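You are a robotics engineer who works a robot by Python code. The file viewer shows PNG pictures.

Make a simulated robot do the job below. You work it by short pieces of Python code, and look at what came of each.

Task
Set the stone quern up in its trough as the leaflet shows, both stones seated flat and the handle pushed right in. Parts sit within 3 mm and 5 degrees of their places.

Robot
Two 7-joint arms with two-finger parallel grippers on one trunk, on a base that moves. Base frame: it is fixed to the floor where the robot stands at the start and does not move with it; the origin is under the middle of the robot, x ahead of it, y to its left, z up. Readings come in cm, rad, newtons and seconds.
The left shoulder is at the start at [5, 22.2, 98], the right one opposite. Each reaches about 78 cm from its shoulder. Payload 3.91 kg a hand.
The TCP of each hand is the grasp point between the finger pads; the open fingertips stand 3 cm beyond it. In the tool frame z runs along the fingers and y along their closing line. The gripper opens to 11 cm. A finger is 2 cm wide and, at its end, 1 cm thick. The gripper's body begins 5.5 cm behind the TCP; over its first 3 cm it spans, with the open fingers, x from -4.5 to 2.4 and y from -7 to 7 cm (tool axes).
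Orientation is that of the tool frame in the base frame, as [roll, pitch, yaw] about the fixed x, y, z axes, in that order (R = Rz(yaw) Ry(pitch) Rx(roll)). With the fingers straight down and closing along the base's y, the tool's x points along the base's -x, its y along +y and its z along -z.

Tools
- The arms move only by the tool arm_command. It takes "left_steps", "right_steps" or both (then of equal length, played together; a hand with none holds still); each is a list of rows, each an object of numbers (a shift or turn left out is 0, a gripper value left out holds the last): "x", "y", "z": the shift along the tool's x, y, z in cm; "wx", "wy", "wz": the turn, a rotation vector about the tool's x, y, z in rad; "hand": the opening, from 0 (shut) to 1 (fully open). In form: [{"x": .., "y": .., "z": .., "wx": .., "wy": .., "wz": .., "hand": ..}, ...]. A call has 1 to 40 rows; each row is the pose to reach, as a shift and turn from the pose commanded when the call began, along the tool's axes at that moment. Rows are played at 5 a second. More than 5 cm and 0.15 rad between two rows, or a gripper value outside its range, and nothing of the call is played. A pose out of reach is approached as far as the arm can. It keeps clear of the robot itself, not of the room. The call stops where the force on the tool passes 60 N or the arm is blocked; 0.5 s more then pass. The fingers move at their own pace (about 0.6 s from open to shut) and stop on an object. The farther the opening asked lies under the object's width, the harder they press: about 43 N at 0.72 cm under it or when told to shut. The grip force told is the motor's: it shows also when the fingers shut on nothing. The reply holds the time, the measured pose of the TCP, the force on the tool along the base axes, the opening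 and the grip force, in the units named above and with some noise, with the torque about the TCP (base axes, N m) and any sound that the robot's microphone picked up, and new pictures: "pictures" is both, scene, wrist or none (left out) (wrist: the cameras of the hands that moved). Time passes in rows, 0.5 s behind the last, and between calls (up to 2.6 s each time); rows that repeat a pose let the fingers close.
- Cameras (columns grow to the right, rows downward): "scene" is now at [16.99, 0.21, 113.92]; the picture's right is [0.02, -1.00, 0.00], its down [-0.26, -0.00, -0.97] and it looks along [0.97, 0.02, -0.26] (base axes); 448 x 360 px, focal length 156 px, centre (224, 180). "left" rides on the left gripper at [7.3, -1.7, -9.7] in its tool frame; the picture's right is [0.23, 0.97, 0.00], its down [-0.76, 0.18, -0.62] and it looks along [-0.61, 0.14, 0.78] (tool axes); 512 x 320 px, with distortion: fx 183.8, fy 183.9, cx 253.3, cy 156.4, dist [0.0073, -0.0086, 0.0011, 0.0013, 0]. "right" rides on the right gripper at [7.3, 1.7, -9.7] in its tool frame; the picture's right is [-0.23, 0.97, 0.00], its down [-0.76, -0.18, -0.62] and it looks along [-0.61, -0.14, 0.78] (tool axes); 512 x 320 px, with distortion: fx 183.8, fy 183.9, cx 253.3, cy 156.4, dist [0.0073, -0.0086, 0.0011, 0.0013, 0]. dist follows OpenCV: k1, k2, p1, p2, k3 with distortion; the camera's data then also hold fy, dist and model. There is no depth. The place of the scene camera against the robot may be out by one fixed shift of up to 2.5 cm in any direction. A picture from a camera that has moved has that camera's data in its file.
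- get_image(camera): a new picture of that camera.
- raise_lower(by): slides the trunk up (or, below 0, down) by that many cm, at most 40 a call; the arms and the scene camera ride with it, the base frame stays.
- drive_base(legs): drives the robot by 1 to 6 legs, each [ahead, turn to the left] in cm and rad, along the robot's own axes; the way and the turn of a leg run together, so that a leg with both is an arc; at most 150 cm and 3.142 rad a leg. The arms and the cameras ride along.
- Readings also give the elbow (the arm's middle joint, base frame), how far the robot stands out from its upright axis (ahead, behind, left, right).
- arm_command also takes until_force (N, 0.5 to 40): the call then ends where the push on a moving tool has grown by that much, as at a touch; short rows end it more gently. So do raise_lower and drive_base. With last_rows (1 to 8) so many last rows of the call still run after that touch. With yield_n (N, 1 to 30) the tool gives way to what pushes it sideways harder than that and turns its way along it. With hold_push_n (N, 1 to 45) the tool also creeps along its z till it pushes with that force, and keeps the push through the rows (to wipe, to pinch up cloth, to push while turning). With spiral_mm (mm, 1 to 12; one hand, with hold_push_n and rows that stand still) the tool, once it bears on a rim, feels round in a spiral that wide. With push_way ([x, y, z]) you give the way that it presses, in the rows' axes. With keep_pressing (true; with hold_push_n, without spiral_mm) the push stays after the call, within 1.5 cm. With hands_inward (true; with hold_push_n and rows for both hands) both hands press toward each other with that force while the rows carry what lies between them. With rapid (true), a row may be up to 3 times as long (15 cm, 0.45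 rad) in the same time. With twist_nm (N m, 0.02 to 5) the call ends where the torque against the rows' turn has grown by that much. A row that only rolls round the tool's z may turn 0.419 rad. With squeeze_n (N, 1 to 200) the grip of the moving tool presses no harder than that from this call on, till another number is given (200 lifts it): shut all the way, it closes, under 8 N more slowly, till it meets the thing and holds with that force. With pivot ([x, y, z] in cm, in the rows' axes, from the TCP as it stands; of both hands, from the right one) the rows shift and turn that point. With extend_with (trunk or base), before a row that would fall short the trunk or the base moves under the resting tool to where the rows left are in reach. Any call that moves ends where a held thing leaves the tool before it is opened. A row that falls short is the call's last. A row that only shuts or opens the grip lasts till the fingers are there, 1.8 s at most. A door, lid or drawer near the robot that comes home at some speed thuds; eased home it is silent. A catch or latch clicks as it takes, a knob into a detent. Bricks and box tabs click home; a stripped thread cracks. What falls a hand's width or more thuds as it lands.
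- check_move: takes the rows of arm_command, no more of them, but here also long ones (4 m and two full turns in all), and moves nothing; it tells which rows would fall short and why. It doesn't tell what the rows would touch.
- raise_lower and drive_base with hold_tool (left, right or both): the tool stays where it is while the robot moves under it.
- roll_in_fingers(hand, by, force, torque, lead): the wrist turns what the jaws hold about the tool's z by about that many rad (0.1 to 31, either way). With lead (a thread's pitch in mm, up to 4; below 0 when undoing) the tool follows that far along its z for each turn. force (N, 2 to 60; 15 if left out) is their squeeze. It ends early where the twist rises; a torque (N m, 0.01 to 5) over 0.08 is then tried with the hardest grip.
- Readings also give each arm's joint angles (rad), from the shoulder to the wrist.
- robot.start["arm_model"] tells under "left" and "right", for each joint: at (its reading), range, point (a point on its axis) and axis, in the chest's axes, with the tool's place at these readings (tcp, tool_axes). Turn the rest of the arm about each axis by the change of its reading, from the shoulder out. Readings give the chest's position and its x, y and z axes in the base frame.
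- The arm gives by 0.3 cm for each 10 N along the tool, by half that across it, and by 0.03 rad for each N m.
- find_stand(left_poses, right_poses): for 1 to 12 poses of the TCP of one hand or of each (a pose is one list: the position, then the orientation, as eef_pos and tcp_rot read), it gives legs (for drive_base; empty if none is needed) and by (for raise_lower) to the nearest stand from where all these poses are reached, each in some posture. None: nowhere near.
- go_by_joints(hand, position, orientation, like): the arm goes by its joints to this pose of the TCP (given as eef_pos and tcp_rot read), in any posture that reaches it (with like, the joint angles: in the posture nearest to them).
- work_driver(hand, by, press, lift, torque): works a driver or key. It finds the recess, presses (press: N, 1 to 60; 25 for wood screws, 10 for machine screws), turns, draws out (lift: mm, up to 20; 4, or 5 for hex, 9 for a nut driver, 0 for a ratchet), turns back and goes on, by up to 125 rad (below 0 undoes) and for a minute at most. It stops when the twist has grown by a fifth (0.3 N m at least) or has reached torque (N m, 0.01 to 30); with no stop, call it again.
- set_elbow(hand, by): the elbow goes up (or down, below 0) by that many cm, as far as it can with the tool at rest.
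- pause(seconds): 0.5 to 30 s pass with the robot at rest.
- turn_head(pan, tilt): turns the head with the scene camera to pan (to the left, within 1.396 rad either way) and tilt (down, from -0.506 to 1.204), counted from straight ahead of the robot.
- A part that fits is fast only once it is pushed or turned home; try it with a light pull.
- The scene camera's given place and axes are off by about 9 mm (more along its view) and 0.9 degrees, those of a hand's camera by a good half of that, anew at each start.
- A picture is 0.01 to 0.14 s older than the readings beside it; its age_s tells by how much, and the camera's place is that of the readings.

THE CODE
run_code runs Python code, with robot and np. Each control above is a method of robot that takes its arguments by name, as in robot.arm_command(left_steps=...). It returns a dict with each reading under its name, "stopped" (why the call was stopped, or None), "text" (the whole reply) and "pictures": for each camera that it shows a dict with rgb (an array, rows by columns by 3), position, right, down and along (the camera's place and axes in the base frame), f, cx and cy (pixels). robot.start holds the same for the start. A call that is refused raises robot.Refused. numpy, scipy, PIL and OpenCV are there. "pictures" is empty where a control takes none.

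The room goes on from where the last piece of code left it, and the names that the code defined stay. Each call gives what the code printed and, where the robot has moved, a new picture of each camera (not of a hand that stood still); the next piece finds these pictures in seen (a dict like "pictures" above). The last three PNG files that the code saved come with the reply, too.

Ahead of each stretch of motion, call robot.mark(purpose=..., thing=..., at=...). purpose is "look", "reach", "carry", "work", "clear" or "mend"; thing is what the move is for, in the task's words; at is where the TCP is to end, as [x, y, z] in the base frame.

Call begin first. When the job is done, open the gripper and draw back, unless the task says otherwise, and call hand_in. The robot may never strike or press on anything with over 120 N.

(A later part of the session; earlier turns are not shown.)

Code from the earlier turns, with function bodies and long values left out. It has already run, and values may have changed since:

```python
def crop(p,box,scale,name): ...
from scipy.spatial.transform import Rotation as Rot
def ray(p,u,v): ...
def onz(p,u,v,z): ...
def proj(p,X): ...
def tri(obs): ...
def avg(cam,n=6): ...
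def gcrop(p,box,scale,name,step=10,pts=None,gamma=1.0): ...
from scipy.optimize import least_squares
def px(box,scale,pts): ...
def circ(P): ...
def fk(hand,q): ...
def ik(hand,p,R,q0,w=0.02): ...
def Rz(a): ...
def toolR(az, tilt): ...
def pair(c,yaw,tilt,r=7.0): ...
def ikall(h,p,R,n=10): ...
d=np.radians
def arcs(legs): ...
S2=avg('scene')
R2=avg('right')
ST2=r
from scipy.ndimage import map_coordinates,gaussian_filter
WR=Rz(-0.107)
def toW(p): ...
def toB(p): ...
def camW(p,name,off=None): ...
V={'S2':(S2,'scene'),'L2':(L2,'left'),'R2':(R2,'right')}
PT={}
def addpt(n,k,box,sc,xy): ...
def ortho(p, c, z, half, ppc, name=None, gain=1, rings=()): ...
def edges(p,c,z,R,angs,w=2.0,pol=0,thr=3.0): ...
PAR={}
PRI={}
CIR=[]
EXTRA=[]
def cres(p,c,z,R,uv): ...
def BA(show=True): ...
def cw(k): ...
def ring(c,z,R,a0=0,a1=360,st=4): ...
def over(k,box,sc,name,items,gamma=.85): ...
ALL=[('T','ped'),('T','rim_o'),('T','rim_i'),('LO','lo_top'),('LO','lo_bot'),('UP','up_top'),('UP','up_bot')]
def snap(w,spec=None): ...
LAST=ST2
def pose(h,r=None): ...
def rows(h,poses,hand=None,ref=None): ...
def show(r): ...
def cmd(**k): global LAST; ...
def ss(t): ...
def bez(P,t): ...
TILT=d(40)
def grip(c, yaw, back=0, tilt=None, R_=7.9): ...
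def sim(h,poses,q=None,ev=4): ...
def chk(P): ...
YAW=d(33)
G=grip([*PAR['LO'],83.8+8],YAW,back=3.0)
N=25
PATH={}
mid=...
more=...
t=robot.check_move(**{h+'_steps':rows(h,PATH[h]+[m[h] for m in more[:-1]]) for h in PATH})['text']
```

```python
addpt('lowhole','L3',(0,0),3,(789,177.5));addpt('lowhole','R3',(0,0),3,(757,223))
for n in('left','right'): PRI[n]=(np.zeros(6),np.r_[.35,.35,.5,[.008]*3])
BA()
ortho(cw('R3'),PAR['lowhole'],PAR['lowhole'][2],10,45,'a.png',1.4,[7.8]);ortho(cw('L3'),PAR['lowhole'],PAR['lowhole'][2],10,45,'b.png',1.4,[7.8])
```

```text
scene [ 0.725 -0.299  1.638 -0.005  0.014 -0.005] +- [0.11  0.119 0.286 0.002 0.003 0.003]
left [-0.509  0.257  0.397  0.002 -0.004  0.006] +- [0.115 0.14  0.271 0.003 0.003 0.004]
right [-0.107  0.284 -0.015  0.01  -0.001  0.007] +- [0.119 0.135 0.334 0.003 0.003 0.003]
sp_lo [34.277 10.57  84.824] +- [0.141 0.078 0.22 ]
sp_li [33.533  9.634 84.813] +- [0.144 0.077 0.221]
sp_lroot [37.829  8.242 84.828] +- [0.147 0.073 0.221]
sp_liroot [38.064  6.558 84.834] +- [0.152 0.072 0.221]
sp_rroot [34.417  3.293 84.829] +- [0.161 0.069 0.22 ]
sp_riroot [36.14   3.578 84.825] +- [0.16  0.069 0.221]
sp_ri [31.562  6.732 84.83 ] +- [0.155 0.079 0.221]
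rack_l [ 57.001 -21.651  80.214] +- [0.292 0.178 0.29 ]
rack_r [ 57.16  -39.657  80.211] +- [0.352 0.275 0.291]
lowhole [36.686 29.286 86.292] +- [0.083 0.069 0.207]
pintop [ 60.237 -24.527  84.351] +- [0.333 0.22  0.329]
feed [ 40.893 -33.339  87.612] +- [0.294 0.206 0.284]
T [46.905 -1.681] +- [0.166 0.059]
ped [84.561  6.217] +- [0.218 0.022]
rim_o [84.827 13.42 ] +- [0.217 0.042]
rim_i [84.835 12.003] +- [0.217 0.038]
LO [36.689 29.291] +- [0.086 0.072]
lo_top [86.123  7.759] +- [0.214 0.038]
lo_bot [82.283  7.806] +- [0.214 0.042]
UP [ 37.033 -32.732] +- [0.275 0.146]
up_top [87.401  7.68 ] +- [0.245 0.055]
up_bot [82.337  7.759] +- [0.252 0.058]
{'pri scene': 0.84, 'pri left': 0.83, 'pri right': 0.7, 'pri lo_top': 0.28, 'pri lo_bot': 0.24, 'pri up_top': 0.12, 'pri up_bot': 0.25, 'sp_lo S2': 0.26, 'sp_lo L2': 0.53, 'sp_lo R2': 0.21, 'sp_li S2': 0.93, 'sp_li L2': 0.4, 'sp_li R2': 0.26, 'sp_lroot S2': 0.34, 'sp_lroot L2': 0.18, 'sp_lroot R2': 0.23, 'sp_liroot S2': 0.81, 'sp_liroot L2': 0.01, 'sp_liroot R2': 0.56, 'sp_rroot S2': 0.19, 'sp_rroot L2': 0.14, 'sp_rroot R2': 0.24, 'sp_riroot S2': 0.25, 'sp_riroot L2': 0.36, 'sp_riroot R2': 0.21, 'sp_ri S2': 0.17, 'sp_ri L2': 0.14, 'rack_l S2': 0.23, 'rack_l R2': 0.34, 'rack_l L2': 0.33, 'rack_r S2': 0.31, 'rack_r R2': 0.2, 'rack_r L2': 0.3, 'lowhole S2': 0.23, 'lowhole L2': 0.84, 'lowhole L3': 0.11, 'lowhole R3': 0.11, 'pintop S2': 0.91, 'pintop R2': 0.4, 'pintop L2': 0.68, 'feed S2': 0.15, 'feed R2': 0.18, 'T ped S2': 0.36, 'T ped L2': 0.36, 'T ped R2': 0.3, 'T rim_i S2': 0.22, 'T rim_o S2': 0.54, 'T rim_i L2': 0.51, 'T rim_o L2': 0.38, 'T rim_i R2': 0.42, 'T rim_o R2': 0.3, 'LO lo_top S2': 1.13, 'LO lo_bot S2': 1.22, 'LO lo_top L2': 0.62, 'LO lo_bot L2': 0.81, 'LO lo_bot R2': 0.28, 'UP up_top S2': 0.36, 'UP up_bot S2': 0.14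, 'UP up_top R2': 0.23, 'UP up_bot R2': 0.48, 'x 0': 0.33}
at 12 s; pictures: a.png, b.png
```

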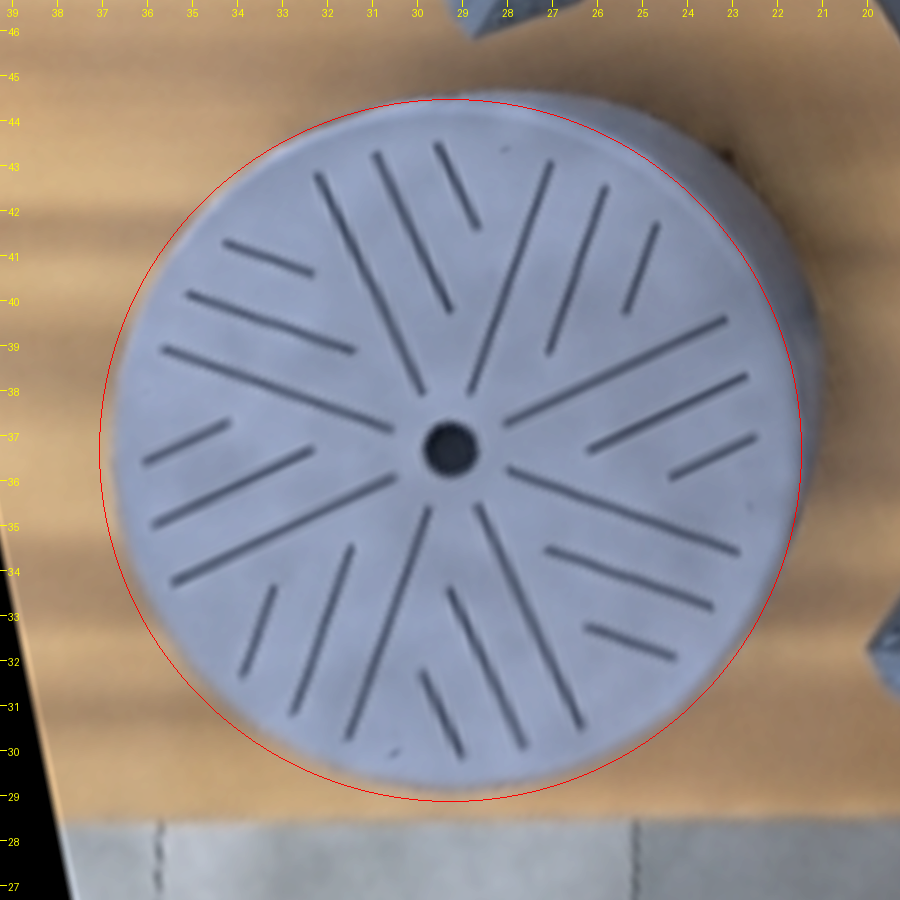

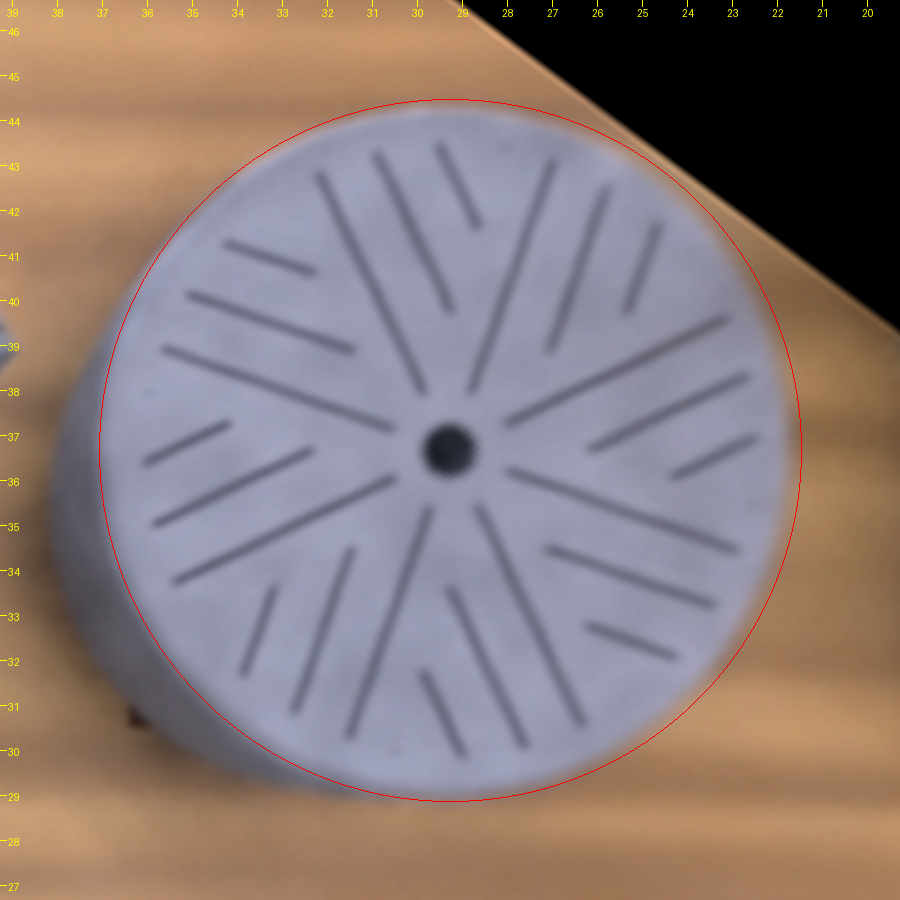

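```python
GU=[(0,u) for u in (2,3.3,4.7,6.2)]+[(1,u) for u in (3.6,6.0)]+[(2,5.2)]
def gpts(st,s,tl=(0,0)):
    # st: x,y,z,angle
    P=[];T=[]
    for j in range(8):
        a=st[3]+j*np.pi/4;eu=np.array([np.cos(a),np.sin(a),0]);ev=np.array([np.sin(a),-np.cos(a),0])
        for k,u in GU: P.append(u*eu+k*s*ev);T.append(eu)
    Rt=Rot.from_rotvec([tl[0],tl[1],0]).as_matrix()
    return np.array(P)@Rt.T+st[:3],np.array(T)@Rt.T
def gdet(p,st,s,w=.55,tl=(0,0),thr=5):
    img=gaussian_filter(p['rgb'].astype(float).mean(2),.5);P,T=gpts(st,s,tl);I=[];U=[]
    for i,(a,t) in enumerate(zip(P,T)):
        n=np.cross([0,0,1],t);o=np.linspace(-w,w,45)
        pr=0;ok=True
        for dl in (-.3,-.15,0,.15,.3):
            q=proj(p,a+dl*t+o[:,None]*n)
            if q.min()<1 or q[:,0].max()>img.shape[1]-2 or q[:,1].max()>img.shape[0]-2: ok=False;break
            pr=pr+map_coordinates(img,[q[:,1],q[:,0]],order=3,prefilter=False)/5
        if not ok: continue
        j=pr.argmin()
        if 4<j<40 and min(pr[:j].max(),pr[j:].max())-pr[j]>thr and abs(pr[:j].max()-pr[j:].max())<12:
            dj=.5*(pr[j-1]-pr[j+1])/(pr[j-1]-2*pr[j]+pr[j+1]);I.append(i);U.append(proj(p,a+(o[j]+dj*(o[1]-o[0]))*n)[0])
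    return np.array(I,int),np.array(U)
def gres(p,st,s,I,U,tl=(0,0)):
    P,T=gpts(st,s,tl);u=proj(p,P[I]);t=proj(p,P[I]+.02*T[I])-u;t/=np.linalg.norm(t,axis=1)[:,None]
    return (U-u)[:,0]*t[:,1]-(U-u)[:,1]*t[:,0]
PAR['gr']=np.array([d(25.7),1.38]);GOB={}
for k in('S2','L2','L3','R3'): GOB[k]=gdet(cw(k),np.r_[PAR['lowhole'],PAR['gr'][0]],PAR['gr'][1]);print(k,len(GOB[k][0]))
EXTRA.append(lambda P,C:np.concatenate([gres(C[k],np.r_[P['lowhole'],P['gr'][0]],P['gr'][1],*o)/.3 for k,o in GOB.items()]))
for k in('L2','R2','L3','R3'):
    PAR['v'+k]=np.zeros(6);PRI['v'+k]=(np.zeros(6),np.r_[[.04]*3,[.0015]*3])
CIR[:]=[(k,c,rn,uv,(1.2 if c!='T' else s)) for k,c,rn,uv,s in CIR]
BA();print(np.degrees(PAR['gr'][0]))
e=(PAR['sp_li']+PAR['sp_ri'])[:2]/2-PAR['T'];e2=(PAR['sp_lroot']+PAR['sp_rroot'])[:2]/2-PAR['T'];print('spout',np.degrees(np.arctan2(e[1],e[0])),np.degrees(np.arctan2(e2[1],e2[0])))
ortho(cw('S2'),PAR['T'],PAR['ped'][0],8,50,'a.png',1.2);ortho(cw('L2'),PAR['T'],PAR['ped'][0],8,50,'b.png',1.2)
gcrop(R2,(440,90,512,225),9,'c.png',10)
```

```text
S2 56
L2 56
L3 56
R3 56
scene [ 0.825 -0.288  1.681 -0.005  0.011 -0.006] +- [0.101 0.1   0.227 0.002 0.002 0.002]
left [-0.489  0.24   0.478  0.001 -0.003  0.005] +- [0.087 0.106 0.225 0.003 0.002 0.003]
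right [-0.145  0.294  0.076  0.01  -0.     0.006] +- [0.114 0.107 0.241 0.003 0.003 0.003]
sp_lo [34.335 10.576 84.69 ] +- [0.12  0.077 0.184]
sp_li [33.592  9.636 84.68 ] +- [0.122 0.076 0.184]
sp_lroot [37.898  8.247 84.695] +- [0.125 0.075 0.184]
sp_liroot [38.135  6.559 84.701] +- [0.129 0.075 0.185]
sp_rroot [34.485  3.282 84.695] +- [0.132 0.073 0.184]
sp_riroot [36.211  3.569 84.692] +- [0.133 0.074 0.184]
sp_ri [31.618  6.725 84.695] +- [0.13  0.08  0.185]
rack_l [ 57.147 -21.683  80.074] +- [0.257 0.163 0.265]
rack_r [ 57.331 -39.727  80.071] +- [0.305 0.247 0.265]
lowhole [36.639 29.268 86.239] +- [0.077 0.069 0.173]
pintop [ 60.393 -24.56   84.219] +- [0.298 0.202 0.3  ]
feed [ 41.002 -33.396  87.508] +- [0.25  0.203 0.26 ]
T [47.006 -1.684] +- [0.137 0.061]
ped [84.428  6.231] +- [0.18  0.018]
rim_o [84.695 13.447] +- [0.179 0.034]
rim_i [84.703 12.027] +- [0.18  0.031]
LO [36.646 29.27 ] +- [0.082 0.075]
lo_top [86.082  7.756] +- [0.197 0.057]
lo_bot [82.23   7.802] +- [0.213 0.062]
UP [ 37.114 -32.769] +- [0.237 0.171]
up_top [87.28   7.728] +- [0.228 0.077]
up_bot [82.243  7.753] +- [0.265 0.081]
gr [0.446 1.335] +- [0.003 0.007]
vL2 [-0.005 -0.004  0.001  0.    -0.    -0.   ] +- [0.04  0.04  0.039 0.001 0.001 0.001]
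vR2 [ 0.002  0.008  0.005 -0.    -0.    -0.   ] +- [0.04  0.04  0.039 0.001 0.001 0.001]
vL3 [ 0.     0.007  0.001 -0.     0.     0.001] +- [0.04  0.04  0.039 0.001 0.001 0.001]
vR3 [-0.004 -0.004 -0.005  0.001 -0.     0.   ] +- [0.04  0.04  0.039 0.001 0.001 0.001]
{'pri scene': 0.85, 'pri left': 0.81, 'pri right': 0.69, 'pri lo_top': 0.27, 'pri lo_bot': 0.23, 'pri up_top': 0.09, 'pri up_bot': 0.23, 'pri vL2': 0.17, 'pri vR2': 0.12, 'pri vL3': 0.2, 'pri vR3': 0.17, 'sp_lo S2': 0.2, 'sp_lo L2': 0.53, 'sp_lo R2': 0.26, 'sp_li S2': 1.0, 'sp_li L2': 0.4, 'sp_li R2': 0.29, 'sp_lroot S2': 0.33, 'sp_lroot L2': 0.18, 'sp_lroot R2': 0.21, 'sp_liroot S2': 0.79, 'sp_liroot L2': 0.02, 'sp_liroot R2': 0.55, 'sp_rroot S2': 0.26, 'sp_rroot L2': 0.1, 'sp_rroot R2': 0.27, 'sp_riroot S2': 0.26, 'sp_riroot L2': 0.4, 'sp_riroot R2': 0.19, 'sp_ri S2': 0.14, 'sp_ri L2': 0.14, 'rack_l S2': 0.28, 'rack_l R2': 0.34, 'rack_l L2': 0.38, 'rack_r S2': 0.19, 'rack_r R2': 0.22, 'rack_r L2': 0.23, 'lowhole S2': 0.25, 'lowhole L2': 0.32, 'lowhole L3': 0.13, 'lowhole R3': 0.21, 'pintop S2': 0.85, 'pintop R2': 0.4, 'pintop L2': 0.62, 'feed S2': 0.16, 'feed R2': 0.19, 'T ped S2': 0.34, 'T ped L2': 0.36, 'T ped R2': 0.31, 'T rim_i S2': 0.26, 'T rim_o S2': 0.48, 'T rim_i L2': 0.51, 'T rim_o L2': 0.38, 'T rim_i R2': 0.4, 'T rim_o R2': 0.31, 'LO lo_top S2': 0.37, 'LO lo_bot S2': 0.47, 'LO lo_top L2': 0.28, 'LO lo_bot L2': 0.38, 'LO lo_bot R2': 0.25, 'UP up_top S2': 0.15, 'UP up_bot S2': 0.05, 'UP up_top R2': 0.09, 'UP up_bot R2': 0.17, 'x 0': 0.22, 'x 1': 0.28}
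25.54805068103776
spout 145.5874377872614 145.44161441855104
at 12 s; pictures: a.png, b.png, c.png
```

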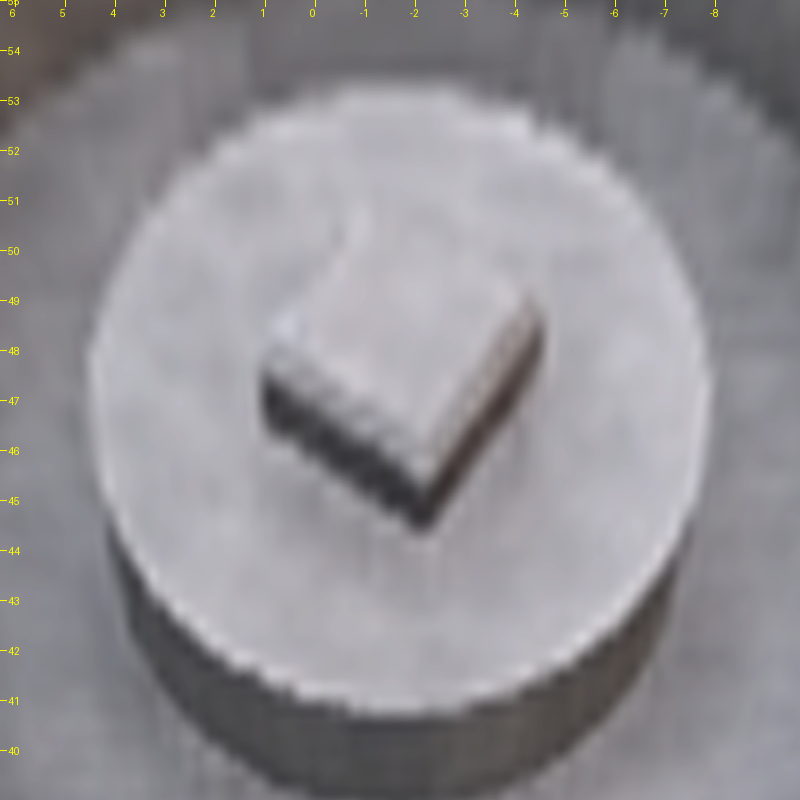

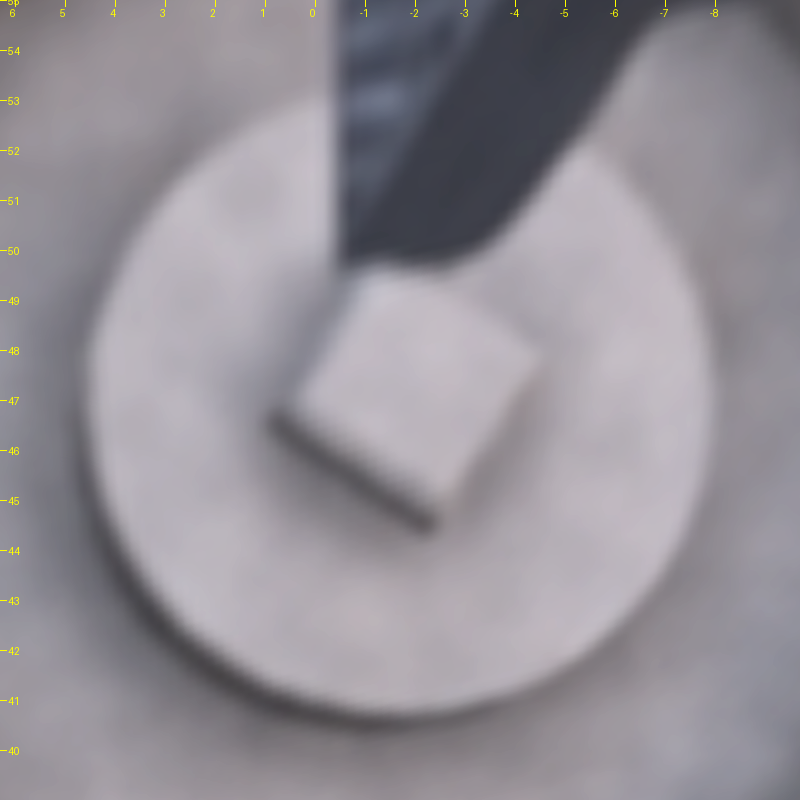

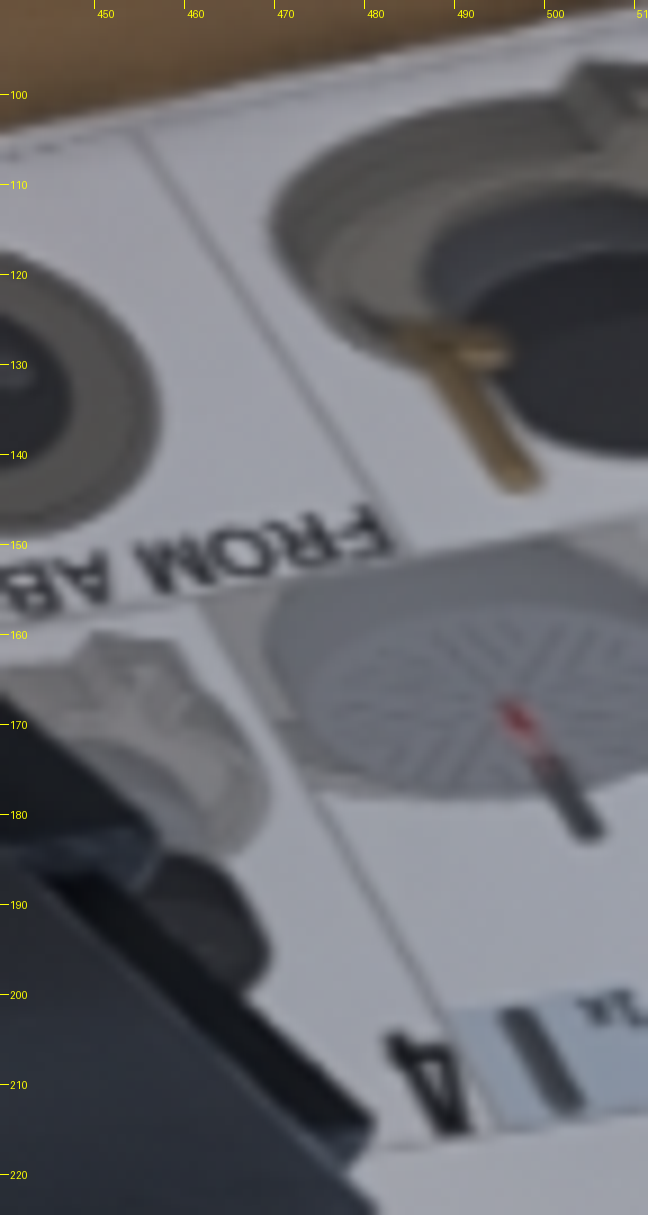

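```python
C0=np.r_[PAR['lowhole'][:2],84.25]
G1=grip(C0,YAW,back=0.6,R_=7.8)
N=9;PATH={}
for h in G1:
    p0,R0=G[h];p1=G1[h][0];m=grip(C0+[0,0,1.0],YAW,back=2.6,R_=7.8)[h][0]
    PATH[h]=[(bez([p0,m,p1],ss(t)),G1[h][1]) for t in np.arange(1,N+1)/N]
cmd(left_steps=rows('left',PATH['left']),right_steps=rows('right',PATH['right']))
print({h:G1[h][0].round(2) for h in G1})
L4=avg('left');R4=avg('right');ST4=LAST
V['L4']=(L4,'left');V['R4']=(R4,'right')
over('L4',(100,0,420,220),4,'a.png',[('LO','lo_top'),('LO','lo_bot')]);over('R4',(100,0,420,220),4,'b.png',ALL[:5])
```

```text
t 14.2 stopped: None
left [31.65 36.89 85.38] az -56.9 tilt 40.0 roll -0.1 F [ 0.3 -0.3 -0.6] M [-0.01 -0.01  0.01] w 11.0 0.1 q [2.442, 2.11, -2.117, 2.098, -1.141, 1.405, -0.848]
right [41.64 21.81 85.3 ] az 123.1 tilt 40.0 roll 0.1 F [ 0.2 -0.1  0. ] M [ 0.02 -0.02 -0.01] w 10.99 0.1 q [1.827, -0.257, -2.1, 0.883, -0.07, 1.084, -1.518]
chest [ 0.08  0.05 97.99] ["left joints allow a turn about the tool's z of: [2.269, -4.014]", "right joints allow a turn about the tool's z of: [2.618, -1.745]"]
{'left': array([31.7 , 36.88, 85.41]), 'right': array([41.58, 21.66, 85.41])}
at 14 s; pictures: scene, right, left, a.png, b.png
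```

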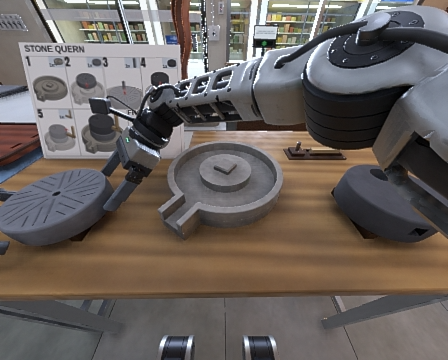

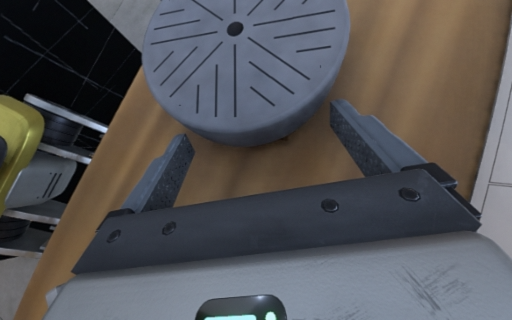

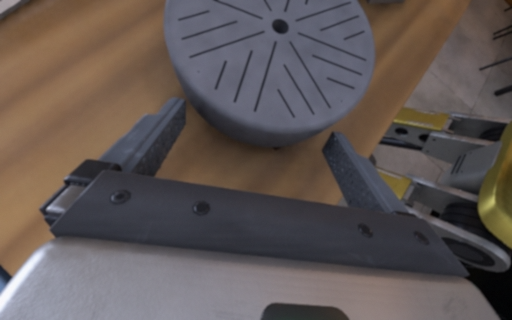

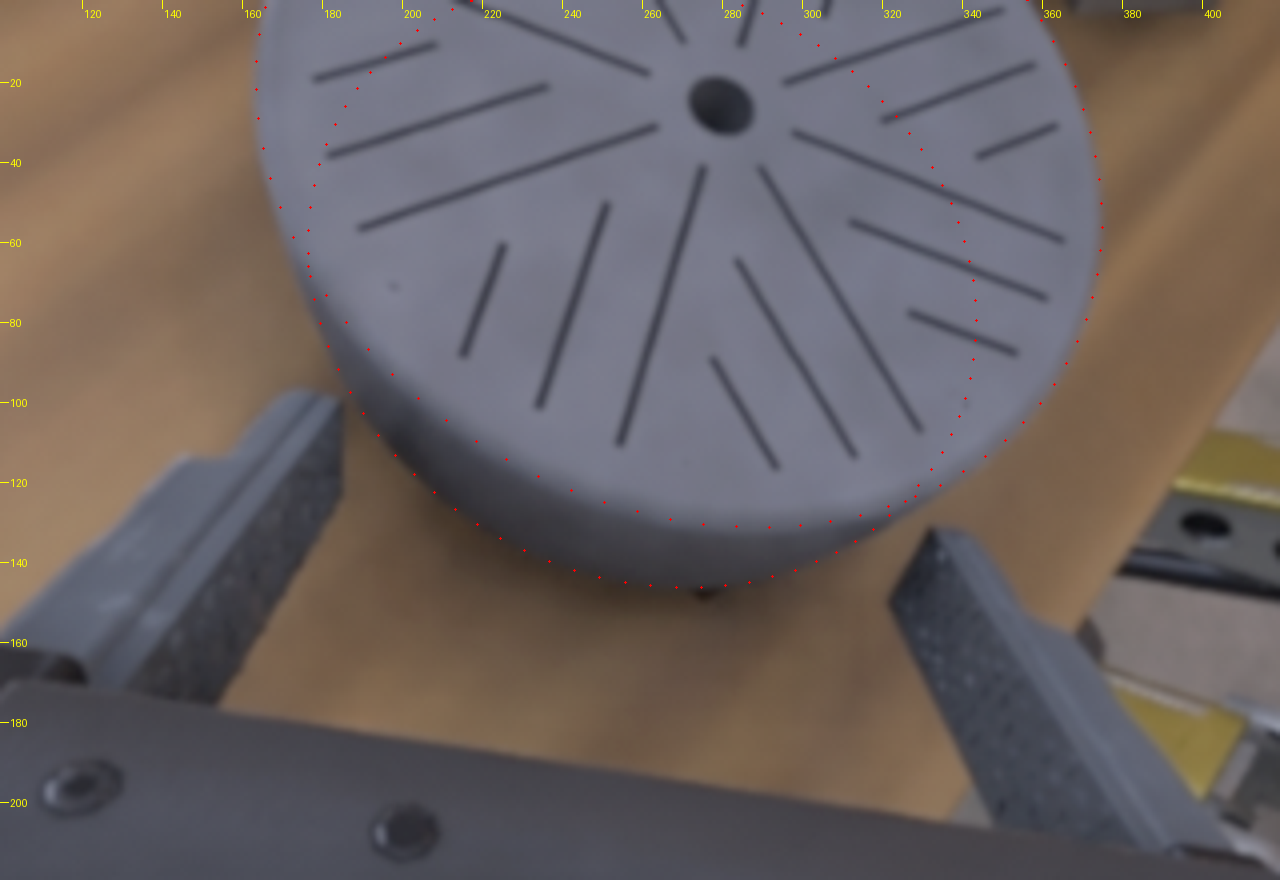

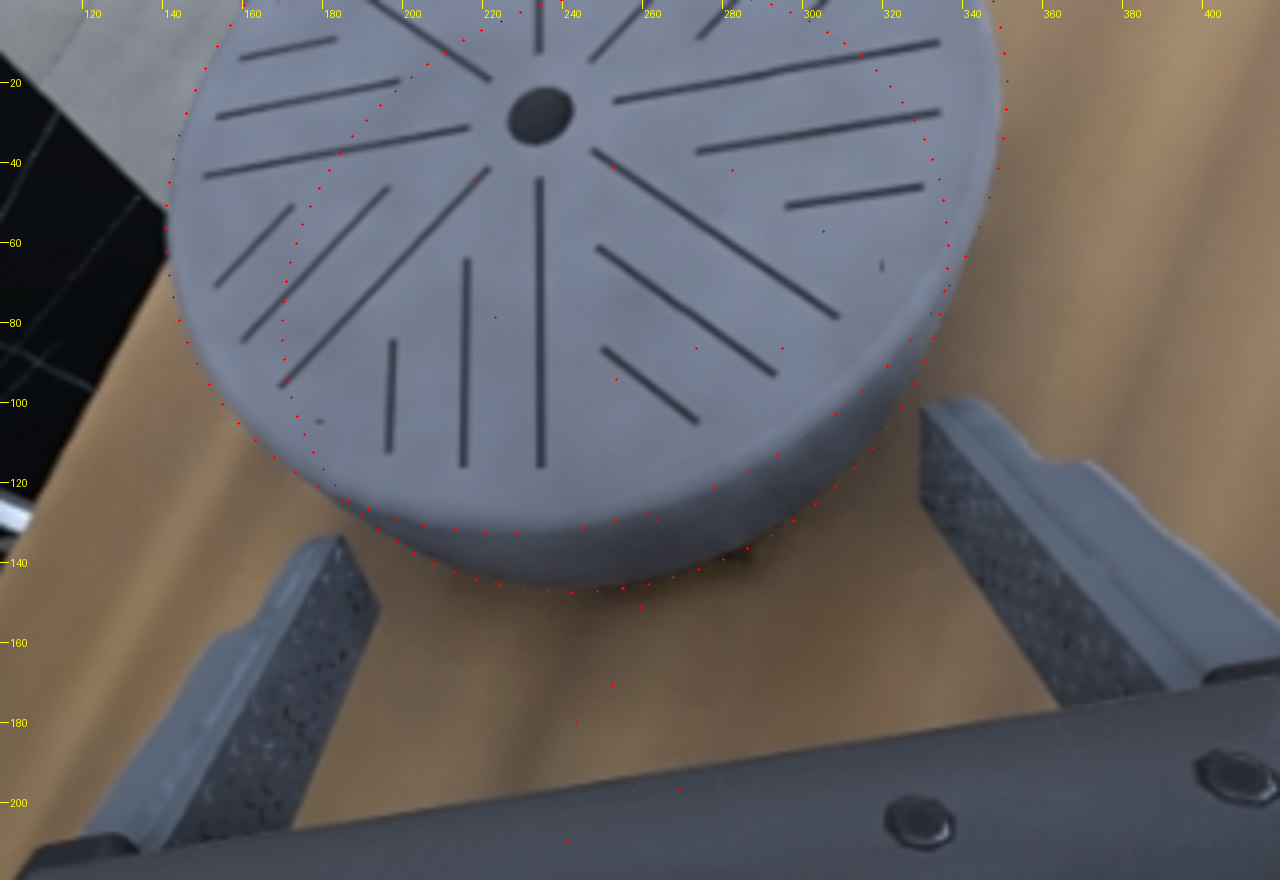

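```python
def addview(k,p,n):
    V[k]=(p,n);PAR['v'+k]=np.zeros(6);PRI['v'+k]=(np.zeros(6),np.r_[[.04]*3,[.0015]*3])
addview('L4',L4,'left');addview('R4',R4,'right')
for k in('L4','R4'): GOB[k]=gdet(cw(k),np.r_[PAR['lowhole'],PAR['gr'][0]],PAR['gr'][1]);print(k,len(GOB[k][0]))
BA(False);print({k:PAR[k].round(3) for k in('left','right','scene','lowhole','T','ped','gr','vL4','vR4')})
robot.mark(purpose="reach",thing="lower stone",at=list(toB(grip(C0,YAW,0,R_=7.75)['right'][0])))
cmd(left_steps=[{}]*12,right_steps=[{}]*12,hold_push_n=36,hands_inward=True)
```

```text
L4 35
R4 39
{'left': array([-0.472,  0.218,  0.486,  0.   , -0.003,  0.005]), 'right': array([-0.129,  0.353,  0.05 ,  0.011, -0.001,  0.006]), 'scene': array([ 0.82 , -0.287,  1.68 , -0.005,  0.011, -0.006]), 'lowhole': array([36.626, 29.274, 86.245]), 'T': array([47.019, -1.669]), 'ped': array([84.423,  6.234]), 'gr': array([0.447, 1.337]), 'vL4': array([-0.002, -0.005,  0.02 , -0.001, -0.   ,  0.   ]), 'vR4': array([ 0.005,  0.019, -0.01 ,  0.   ,  0.   ,  0.001])}
t 16.8 stopped: None
left [32.38 36.3  85.46] az -56.7 tilt 41.4 roll -0.1 F [-21.7  33.8   0.5] M [ 0.41  0.33 -0.22] w 11.01 0.7 q [2.436, 2.066, -2.131, 2.107, -1.157, 1.375, -0.815]
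right [41.42 22.14 85.51] az 123.2 tilt 41.9 roll 0.1 F [ 15.  -29.6  -0.8] M [-0.49 -0.08  0.45] w 11.0 0.0 q [1.833, -0.283, -2.103, 0.857, -0.089, 1.096, -1.496]
chest [ 0.03  0.08 97.99] ["left joints allow a turn about the tool's z of: [2.269, -4.014]", "right joints allow a turn about the tool's z of: [4.712, -1.745]"]
at 17 s; pictures: scene, right, left
```

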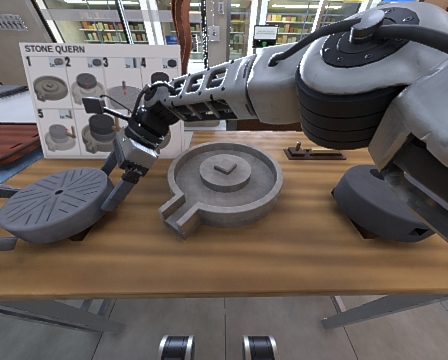

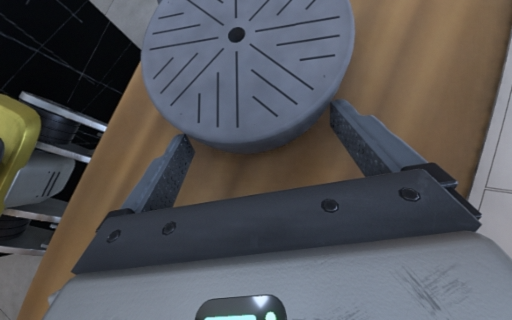

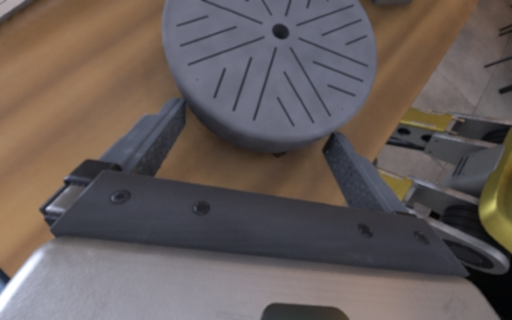

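```python
CR={h:G1[h][1].copy() for h in G1}
def stonefit(st0,P=None,n=3):
    P=P or {h:avg(h,n) for h in('left','right')};C={h:camW(P[h],h) for h in P};x=np.r_[st0,0,0][:6];s=PAR['gr'][1]
    for it in range(2):
        O={h:gdet(C[h],x[:4],s,tl=x[4:]) for h in C}
        r=least_squares(lambda x:np.concatenate([gres(C[h],x[:4],s,*O[h],x[4:]) for h in C]),x,loss='soft_l1',f_scale=.5);x=r.x
    print('stone',x[:3].round(2),'ang',np.degrees(x[3:]).round(2),'rms',np.std(r.fun).round(2),[len(O[h][0]) for h in O])
    return x,P
def both(moves,c=None,force=36,**k):
    # moves: list of (shift in W, rotvec in W) about c
    global CR
    st={h+'_steps':[dict(zip(('x','y','z','wx','wy','wz'),map(float,np.r_[CR[h].T@np.array(t,float),CR[h].T@np.array(w,float)]))) for t,w in moves] for h in CR}
    if c is not None:
        k['pivot']=[float(v) for v in CR['right'].T@(np.array(c)-pose('right')[0])]
    if force: k.update(hold_push_n=force,hands_inward=True)
    r=cmd(**st,**k)
    CR={h:Rot.from_rotvec(np.array(moves[-1][1],float)).as_matrix()@CR[h] for h in CR}
    print('sum F',(WR.T@(np.array(r['left_contact_force'])+r['right_contact_force'])).round(1),'mid',mid().round(2))
    return r
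def mid(): return (pose('left')[0]+pose('right')[0])/2
X0,_=stonefit(np.r_[PAR['lowhole'],PAR['gr'][0]]);M0=mid();print(M0)
robot.mark(purpose="carry",thing="lower stone",at=list(toB(grip([*PAR['T'],86.6],YAW-d(15),0,R_=7.75)['right'][0])))
Z=np.zeros(3)
both([([0,0,3*ss(t)],Z) for t in np.arange(1,7)/6],c=C0)
X1,_=stonefit(np.r_[X0[:3]+mid()-M0,X0[3]])
```

```text
stone [37.07 29.14 86.2 ] ang [25.88  0.32  0.14] rms 0.31 [38, 39]
[36.90067887 29.21794139 85.485     ]
t 18.4 stopped: None
left [32.3  36.18 88.1 ] az -56.9 tilt 42.1 roll 0.1 F [-18.5  32.2  -8.5] M [ 0.66  0.27 -0.12] w 11.01 0.7 q [2.44, 2.021, -2.063, 2.108, -1.119, 1.41, -0.752]
right [41.68 22.11 87.96] az 123.3 tilt 42.6 roll -0.0 F [ 18.  -31.5  -9. ] M [-0.68 -0.28  0.47] w 11.0 0.5 q [1.885, -0.281, -2.079, 0.852, -0.096, 1.133, -1.454]
chest [ 0.28 -0.01 97.95] ["left joints allow a turn about the tool's z of: [2.269, -3.84]", "right joints allow a turn about the tool's z of: [1.92, -1.745]"]
sum F [ -0.6   0.7 -17.5] mid [36.99 29.14 88.03]
stone [37.18 29.04 88.68] ang [25.91  0.02 -0.03] rms 0.23 [37, 39]
at 18 s; pictures: scene, right, left
```

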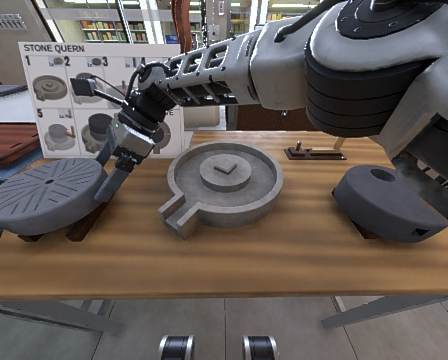

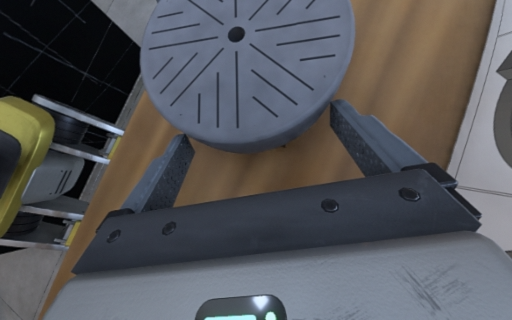

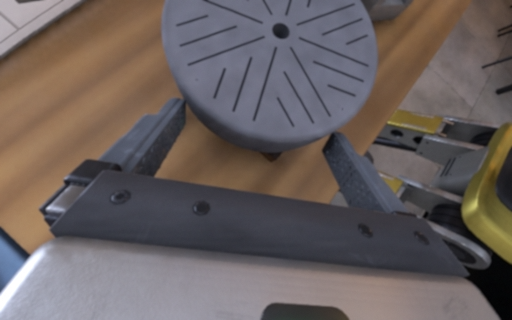

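```python
tgt=np.r_[PAR['T'],91.2];D=tgt-X1[:3];da=d(10.5)-X1[3]
N=22
mv=[(bez([Z,[0,-1,7],D+[-1,5,6],D],ss(t)),[0,0,da*ss(t)]) for t in np.arange(1,N+1)/N]
print([(X1[:3]+m[0]).round(0).tolist() for m in mv[::2]])
both(mv,c=X1[:3]-[0,0,2])
X2,P2=stonefit(np.r_[X1[:3]+D,X1[3]+da])
S5=avg('scene');V['S5']=(S5,'scene');addview('L5',P2['left'],'left');addview('R5',P2['right'],'right')
over('L5',(0,0,512,260),3,'a.png',ALL[1:3]);over('R5',(0,0,512,260),3,'b.png',ALL[1:3]);over('S5',(130,100,320,250),6,'c.png',ALL[:3])
```

```text
[[37.0, 29.0, 89.0], [37.0, 29.0, 90.0], [38.0, 28.0, 91.0], [38.0, 25.0, 93.0], [40.0, 21.0, 94.0], [42.0, 15.0, 95.0], [44.0, 10.0, 95.0], [45.0, 5.0, 94.0], [46.0, 1.0, 93.0], [47.0, -1.0, 92.0], [47.0, -2.0, 91.0]]
t 23.3 stopped: None
left [45.1   1.37 90.92] az -72.5 tilt 40.2 roll -0.0 F [ 0.1 -0.2  0.6] M [ 0.   -0.02  0.  ] w 11.0 0.0 q [2.066, 0.695, -2.0, 1.927, -1.004, 0.504, -0.311]
right [47.1  -4.53 90.85] az 107.8 tilt 40.1 roll -0.3 F [-0.4  0.5  0.8] M [-0.02  0.02  0.04] w 10.99 0.0 q [2.012, 0.543, -2.094, 1.429, -0.262, 1.108, -1.45]
chest [ 0.07  0.06 97.98] ["left joints allow a turn about the tool's z of: [2.793, -4.363]", "right joints allow a turn about the tool's z of: [4.712, -1.92]"]
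sum F [-0.2  0.3  1.4] mid [46.1  -1.58 90.88]
stone [47.15 -2.3  90.69] ang [ 10.63 -21.95  14.52] rms 0.3 [2, 6]
at 23 s; pictures: scene, right, left, a.png, b.png, c.png
```

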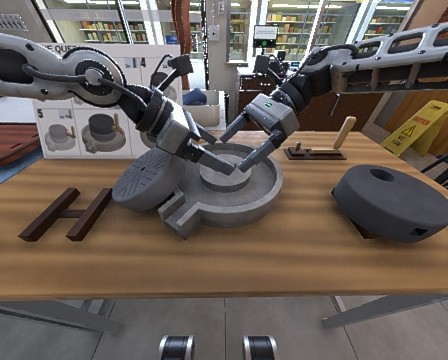

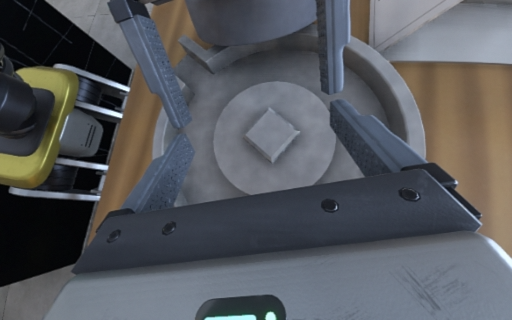

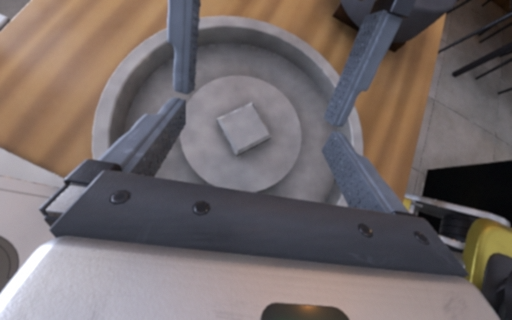

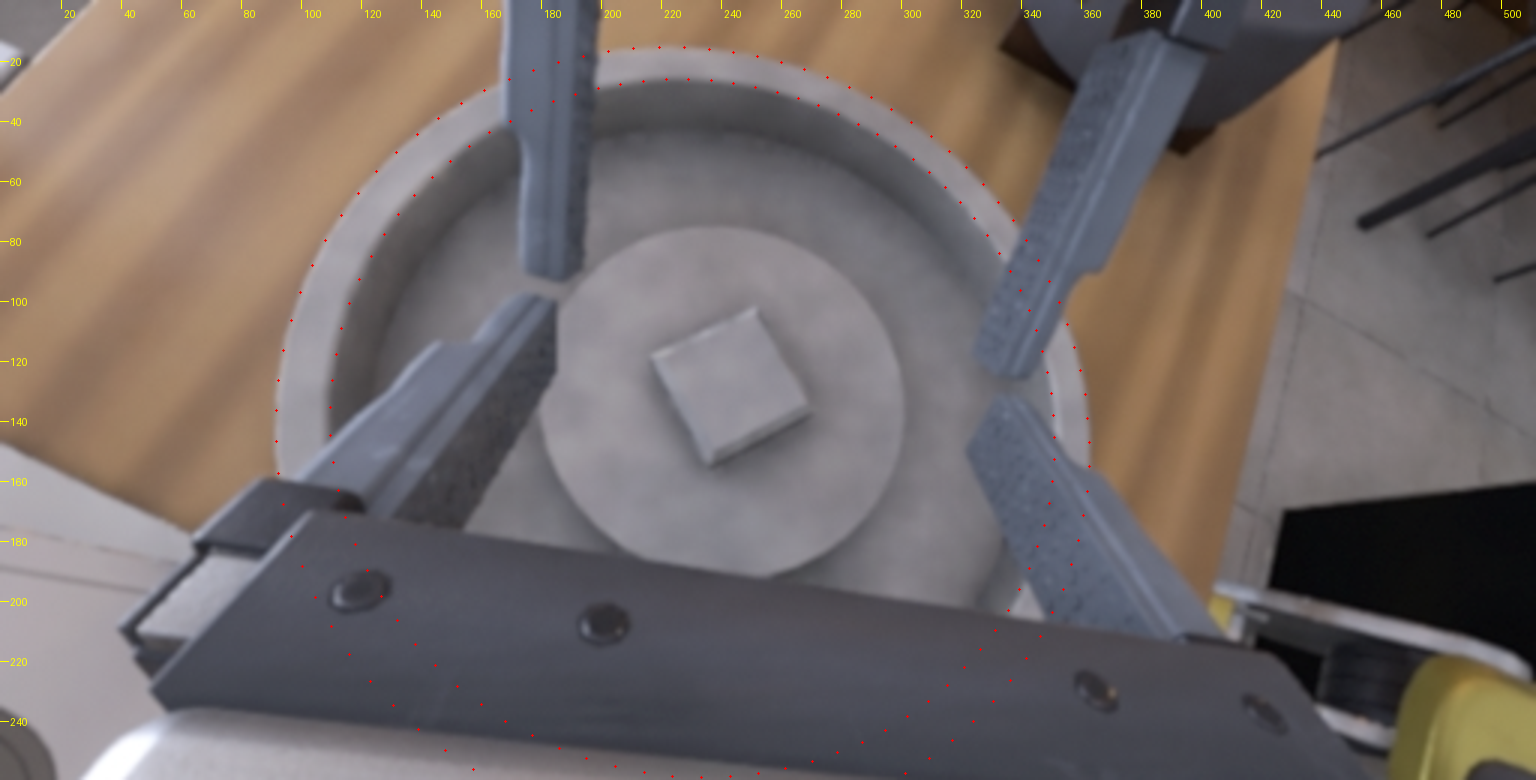

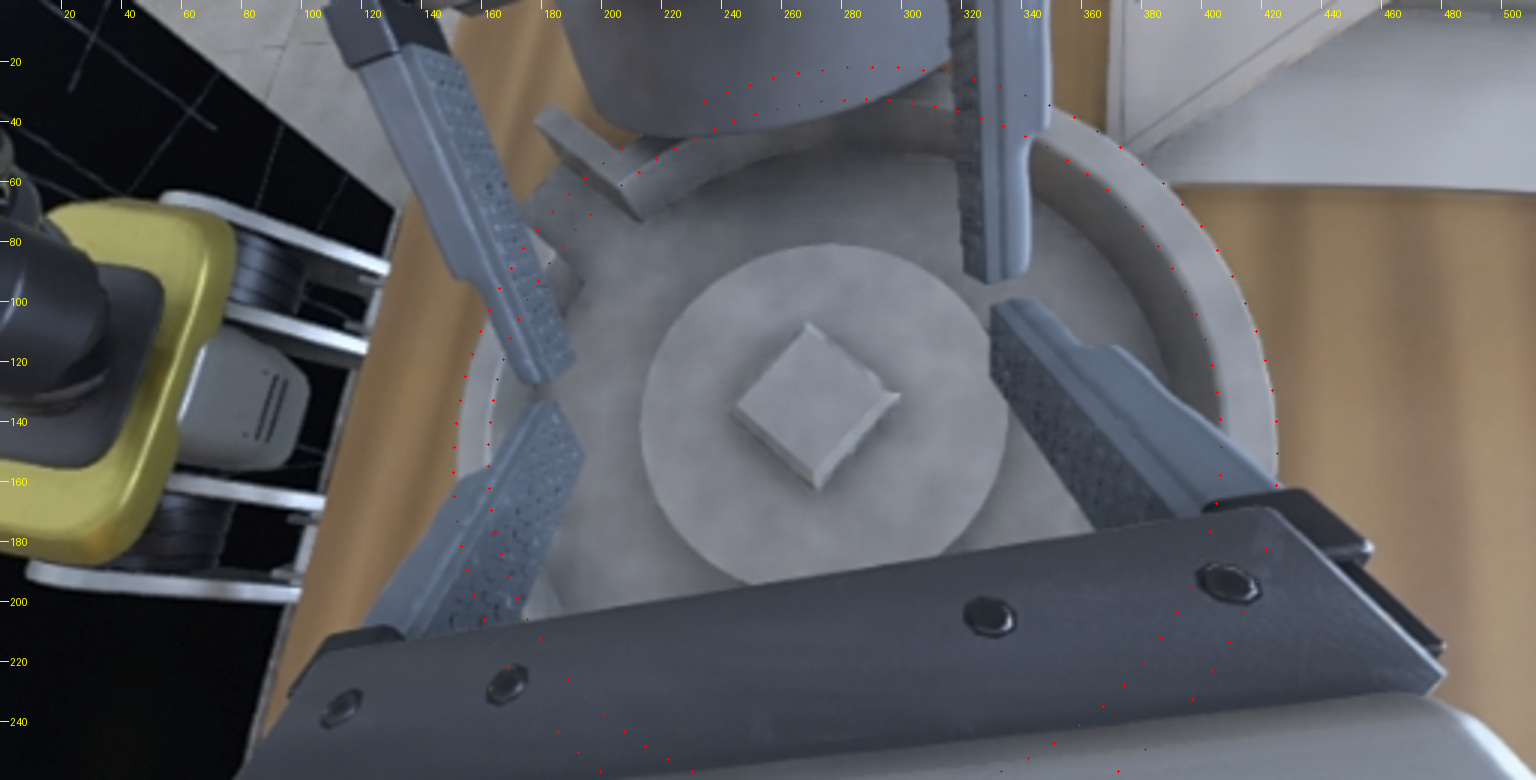

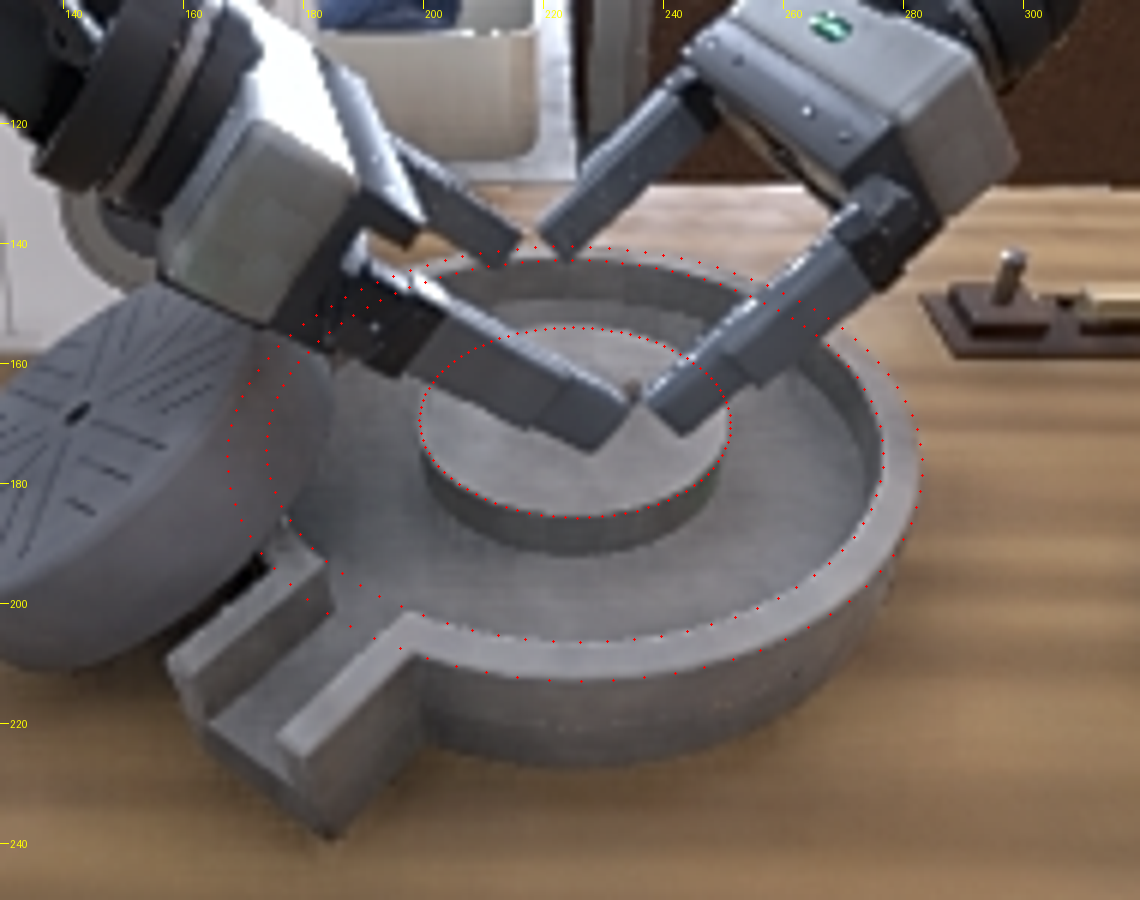

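```python
print(LAST['text']);ST5=LAST
gcrop(S5,(100,135,200,235),11,'a.png',10,gamma=.8)
gcrop(S5,(0,20,230,260),4.5,'b.png',20,gamma=.8)
print('leaflet diff',np.abs(S5['rgb'][110:158,35:130].astype(float)-S2['rgb'][110:158,35:130]).mean())
```

```text
t: 23.3
left_eef_pos: [80.9, 12.12, 90.92]
left_tcp_rot: [-3.141, -0.87, -1.373]
left_contact_force: [0.1, -0.2, 0.6]
left_ft_torque: [0.0, -0.02, 0.0]
left_gripper_width: 11.0
left_gripper_force: 0.0
left_joint angles: [2.066, 0.695, -2.0, 1.927, -1.004, 0.504, -0.311]
left_elbow: [66.57, 52.25, 108.62]
right_eef_pos: [82.26, 6.04, 90.85]
right_tcp_rot: [-3.134, -0.871, 1.768]
right_contact_force: [-0.3, 0.5, 0.8]
right_ft_torque: [-0.02, 0.02, 0.04]
right_gripper_width: 10.99
right_gripper_force: 0.0
right_joint angles: [2.012, 0.543, -2.094, 1.429, -0.262, 1.108, -1.45]
right_elbow: [60.93, -23.76, 108.18]
left joints allow a turn about the tool's z of: [2.793, -4.363]
right joints allow a turn about the tool's z of: [4.712, -1.92]
trunk travel left (down, up): [-22.2, 26.1]
robot x, y, heading: [36.41, 15.73, -0.11]
stands out: [56.4, 29.3, 46.7, 43.5]
chest position: [35.99, 15.62, 97.98]
chest axes: [[0.9942, -0.1072, 0.0], [0.1072, 0.9942, -0.0001], [0.0, 0.0001, 1.0]]
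head pan, tilt: [-0.002, 0.721]
leaflet diff 4.4319444444444445
at 23 s; pictures: a.png, b.png
```

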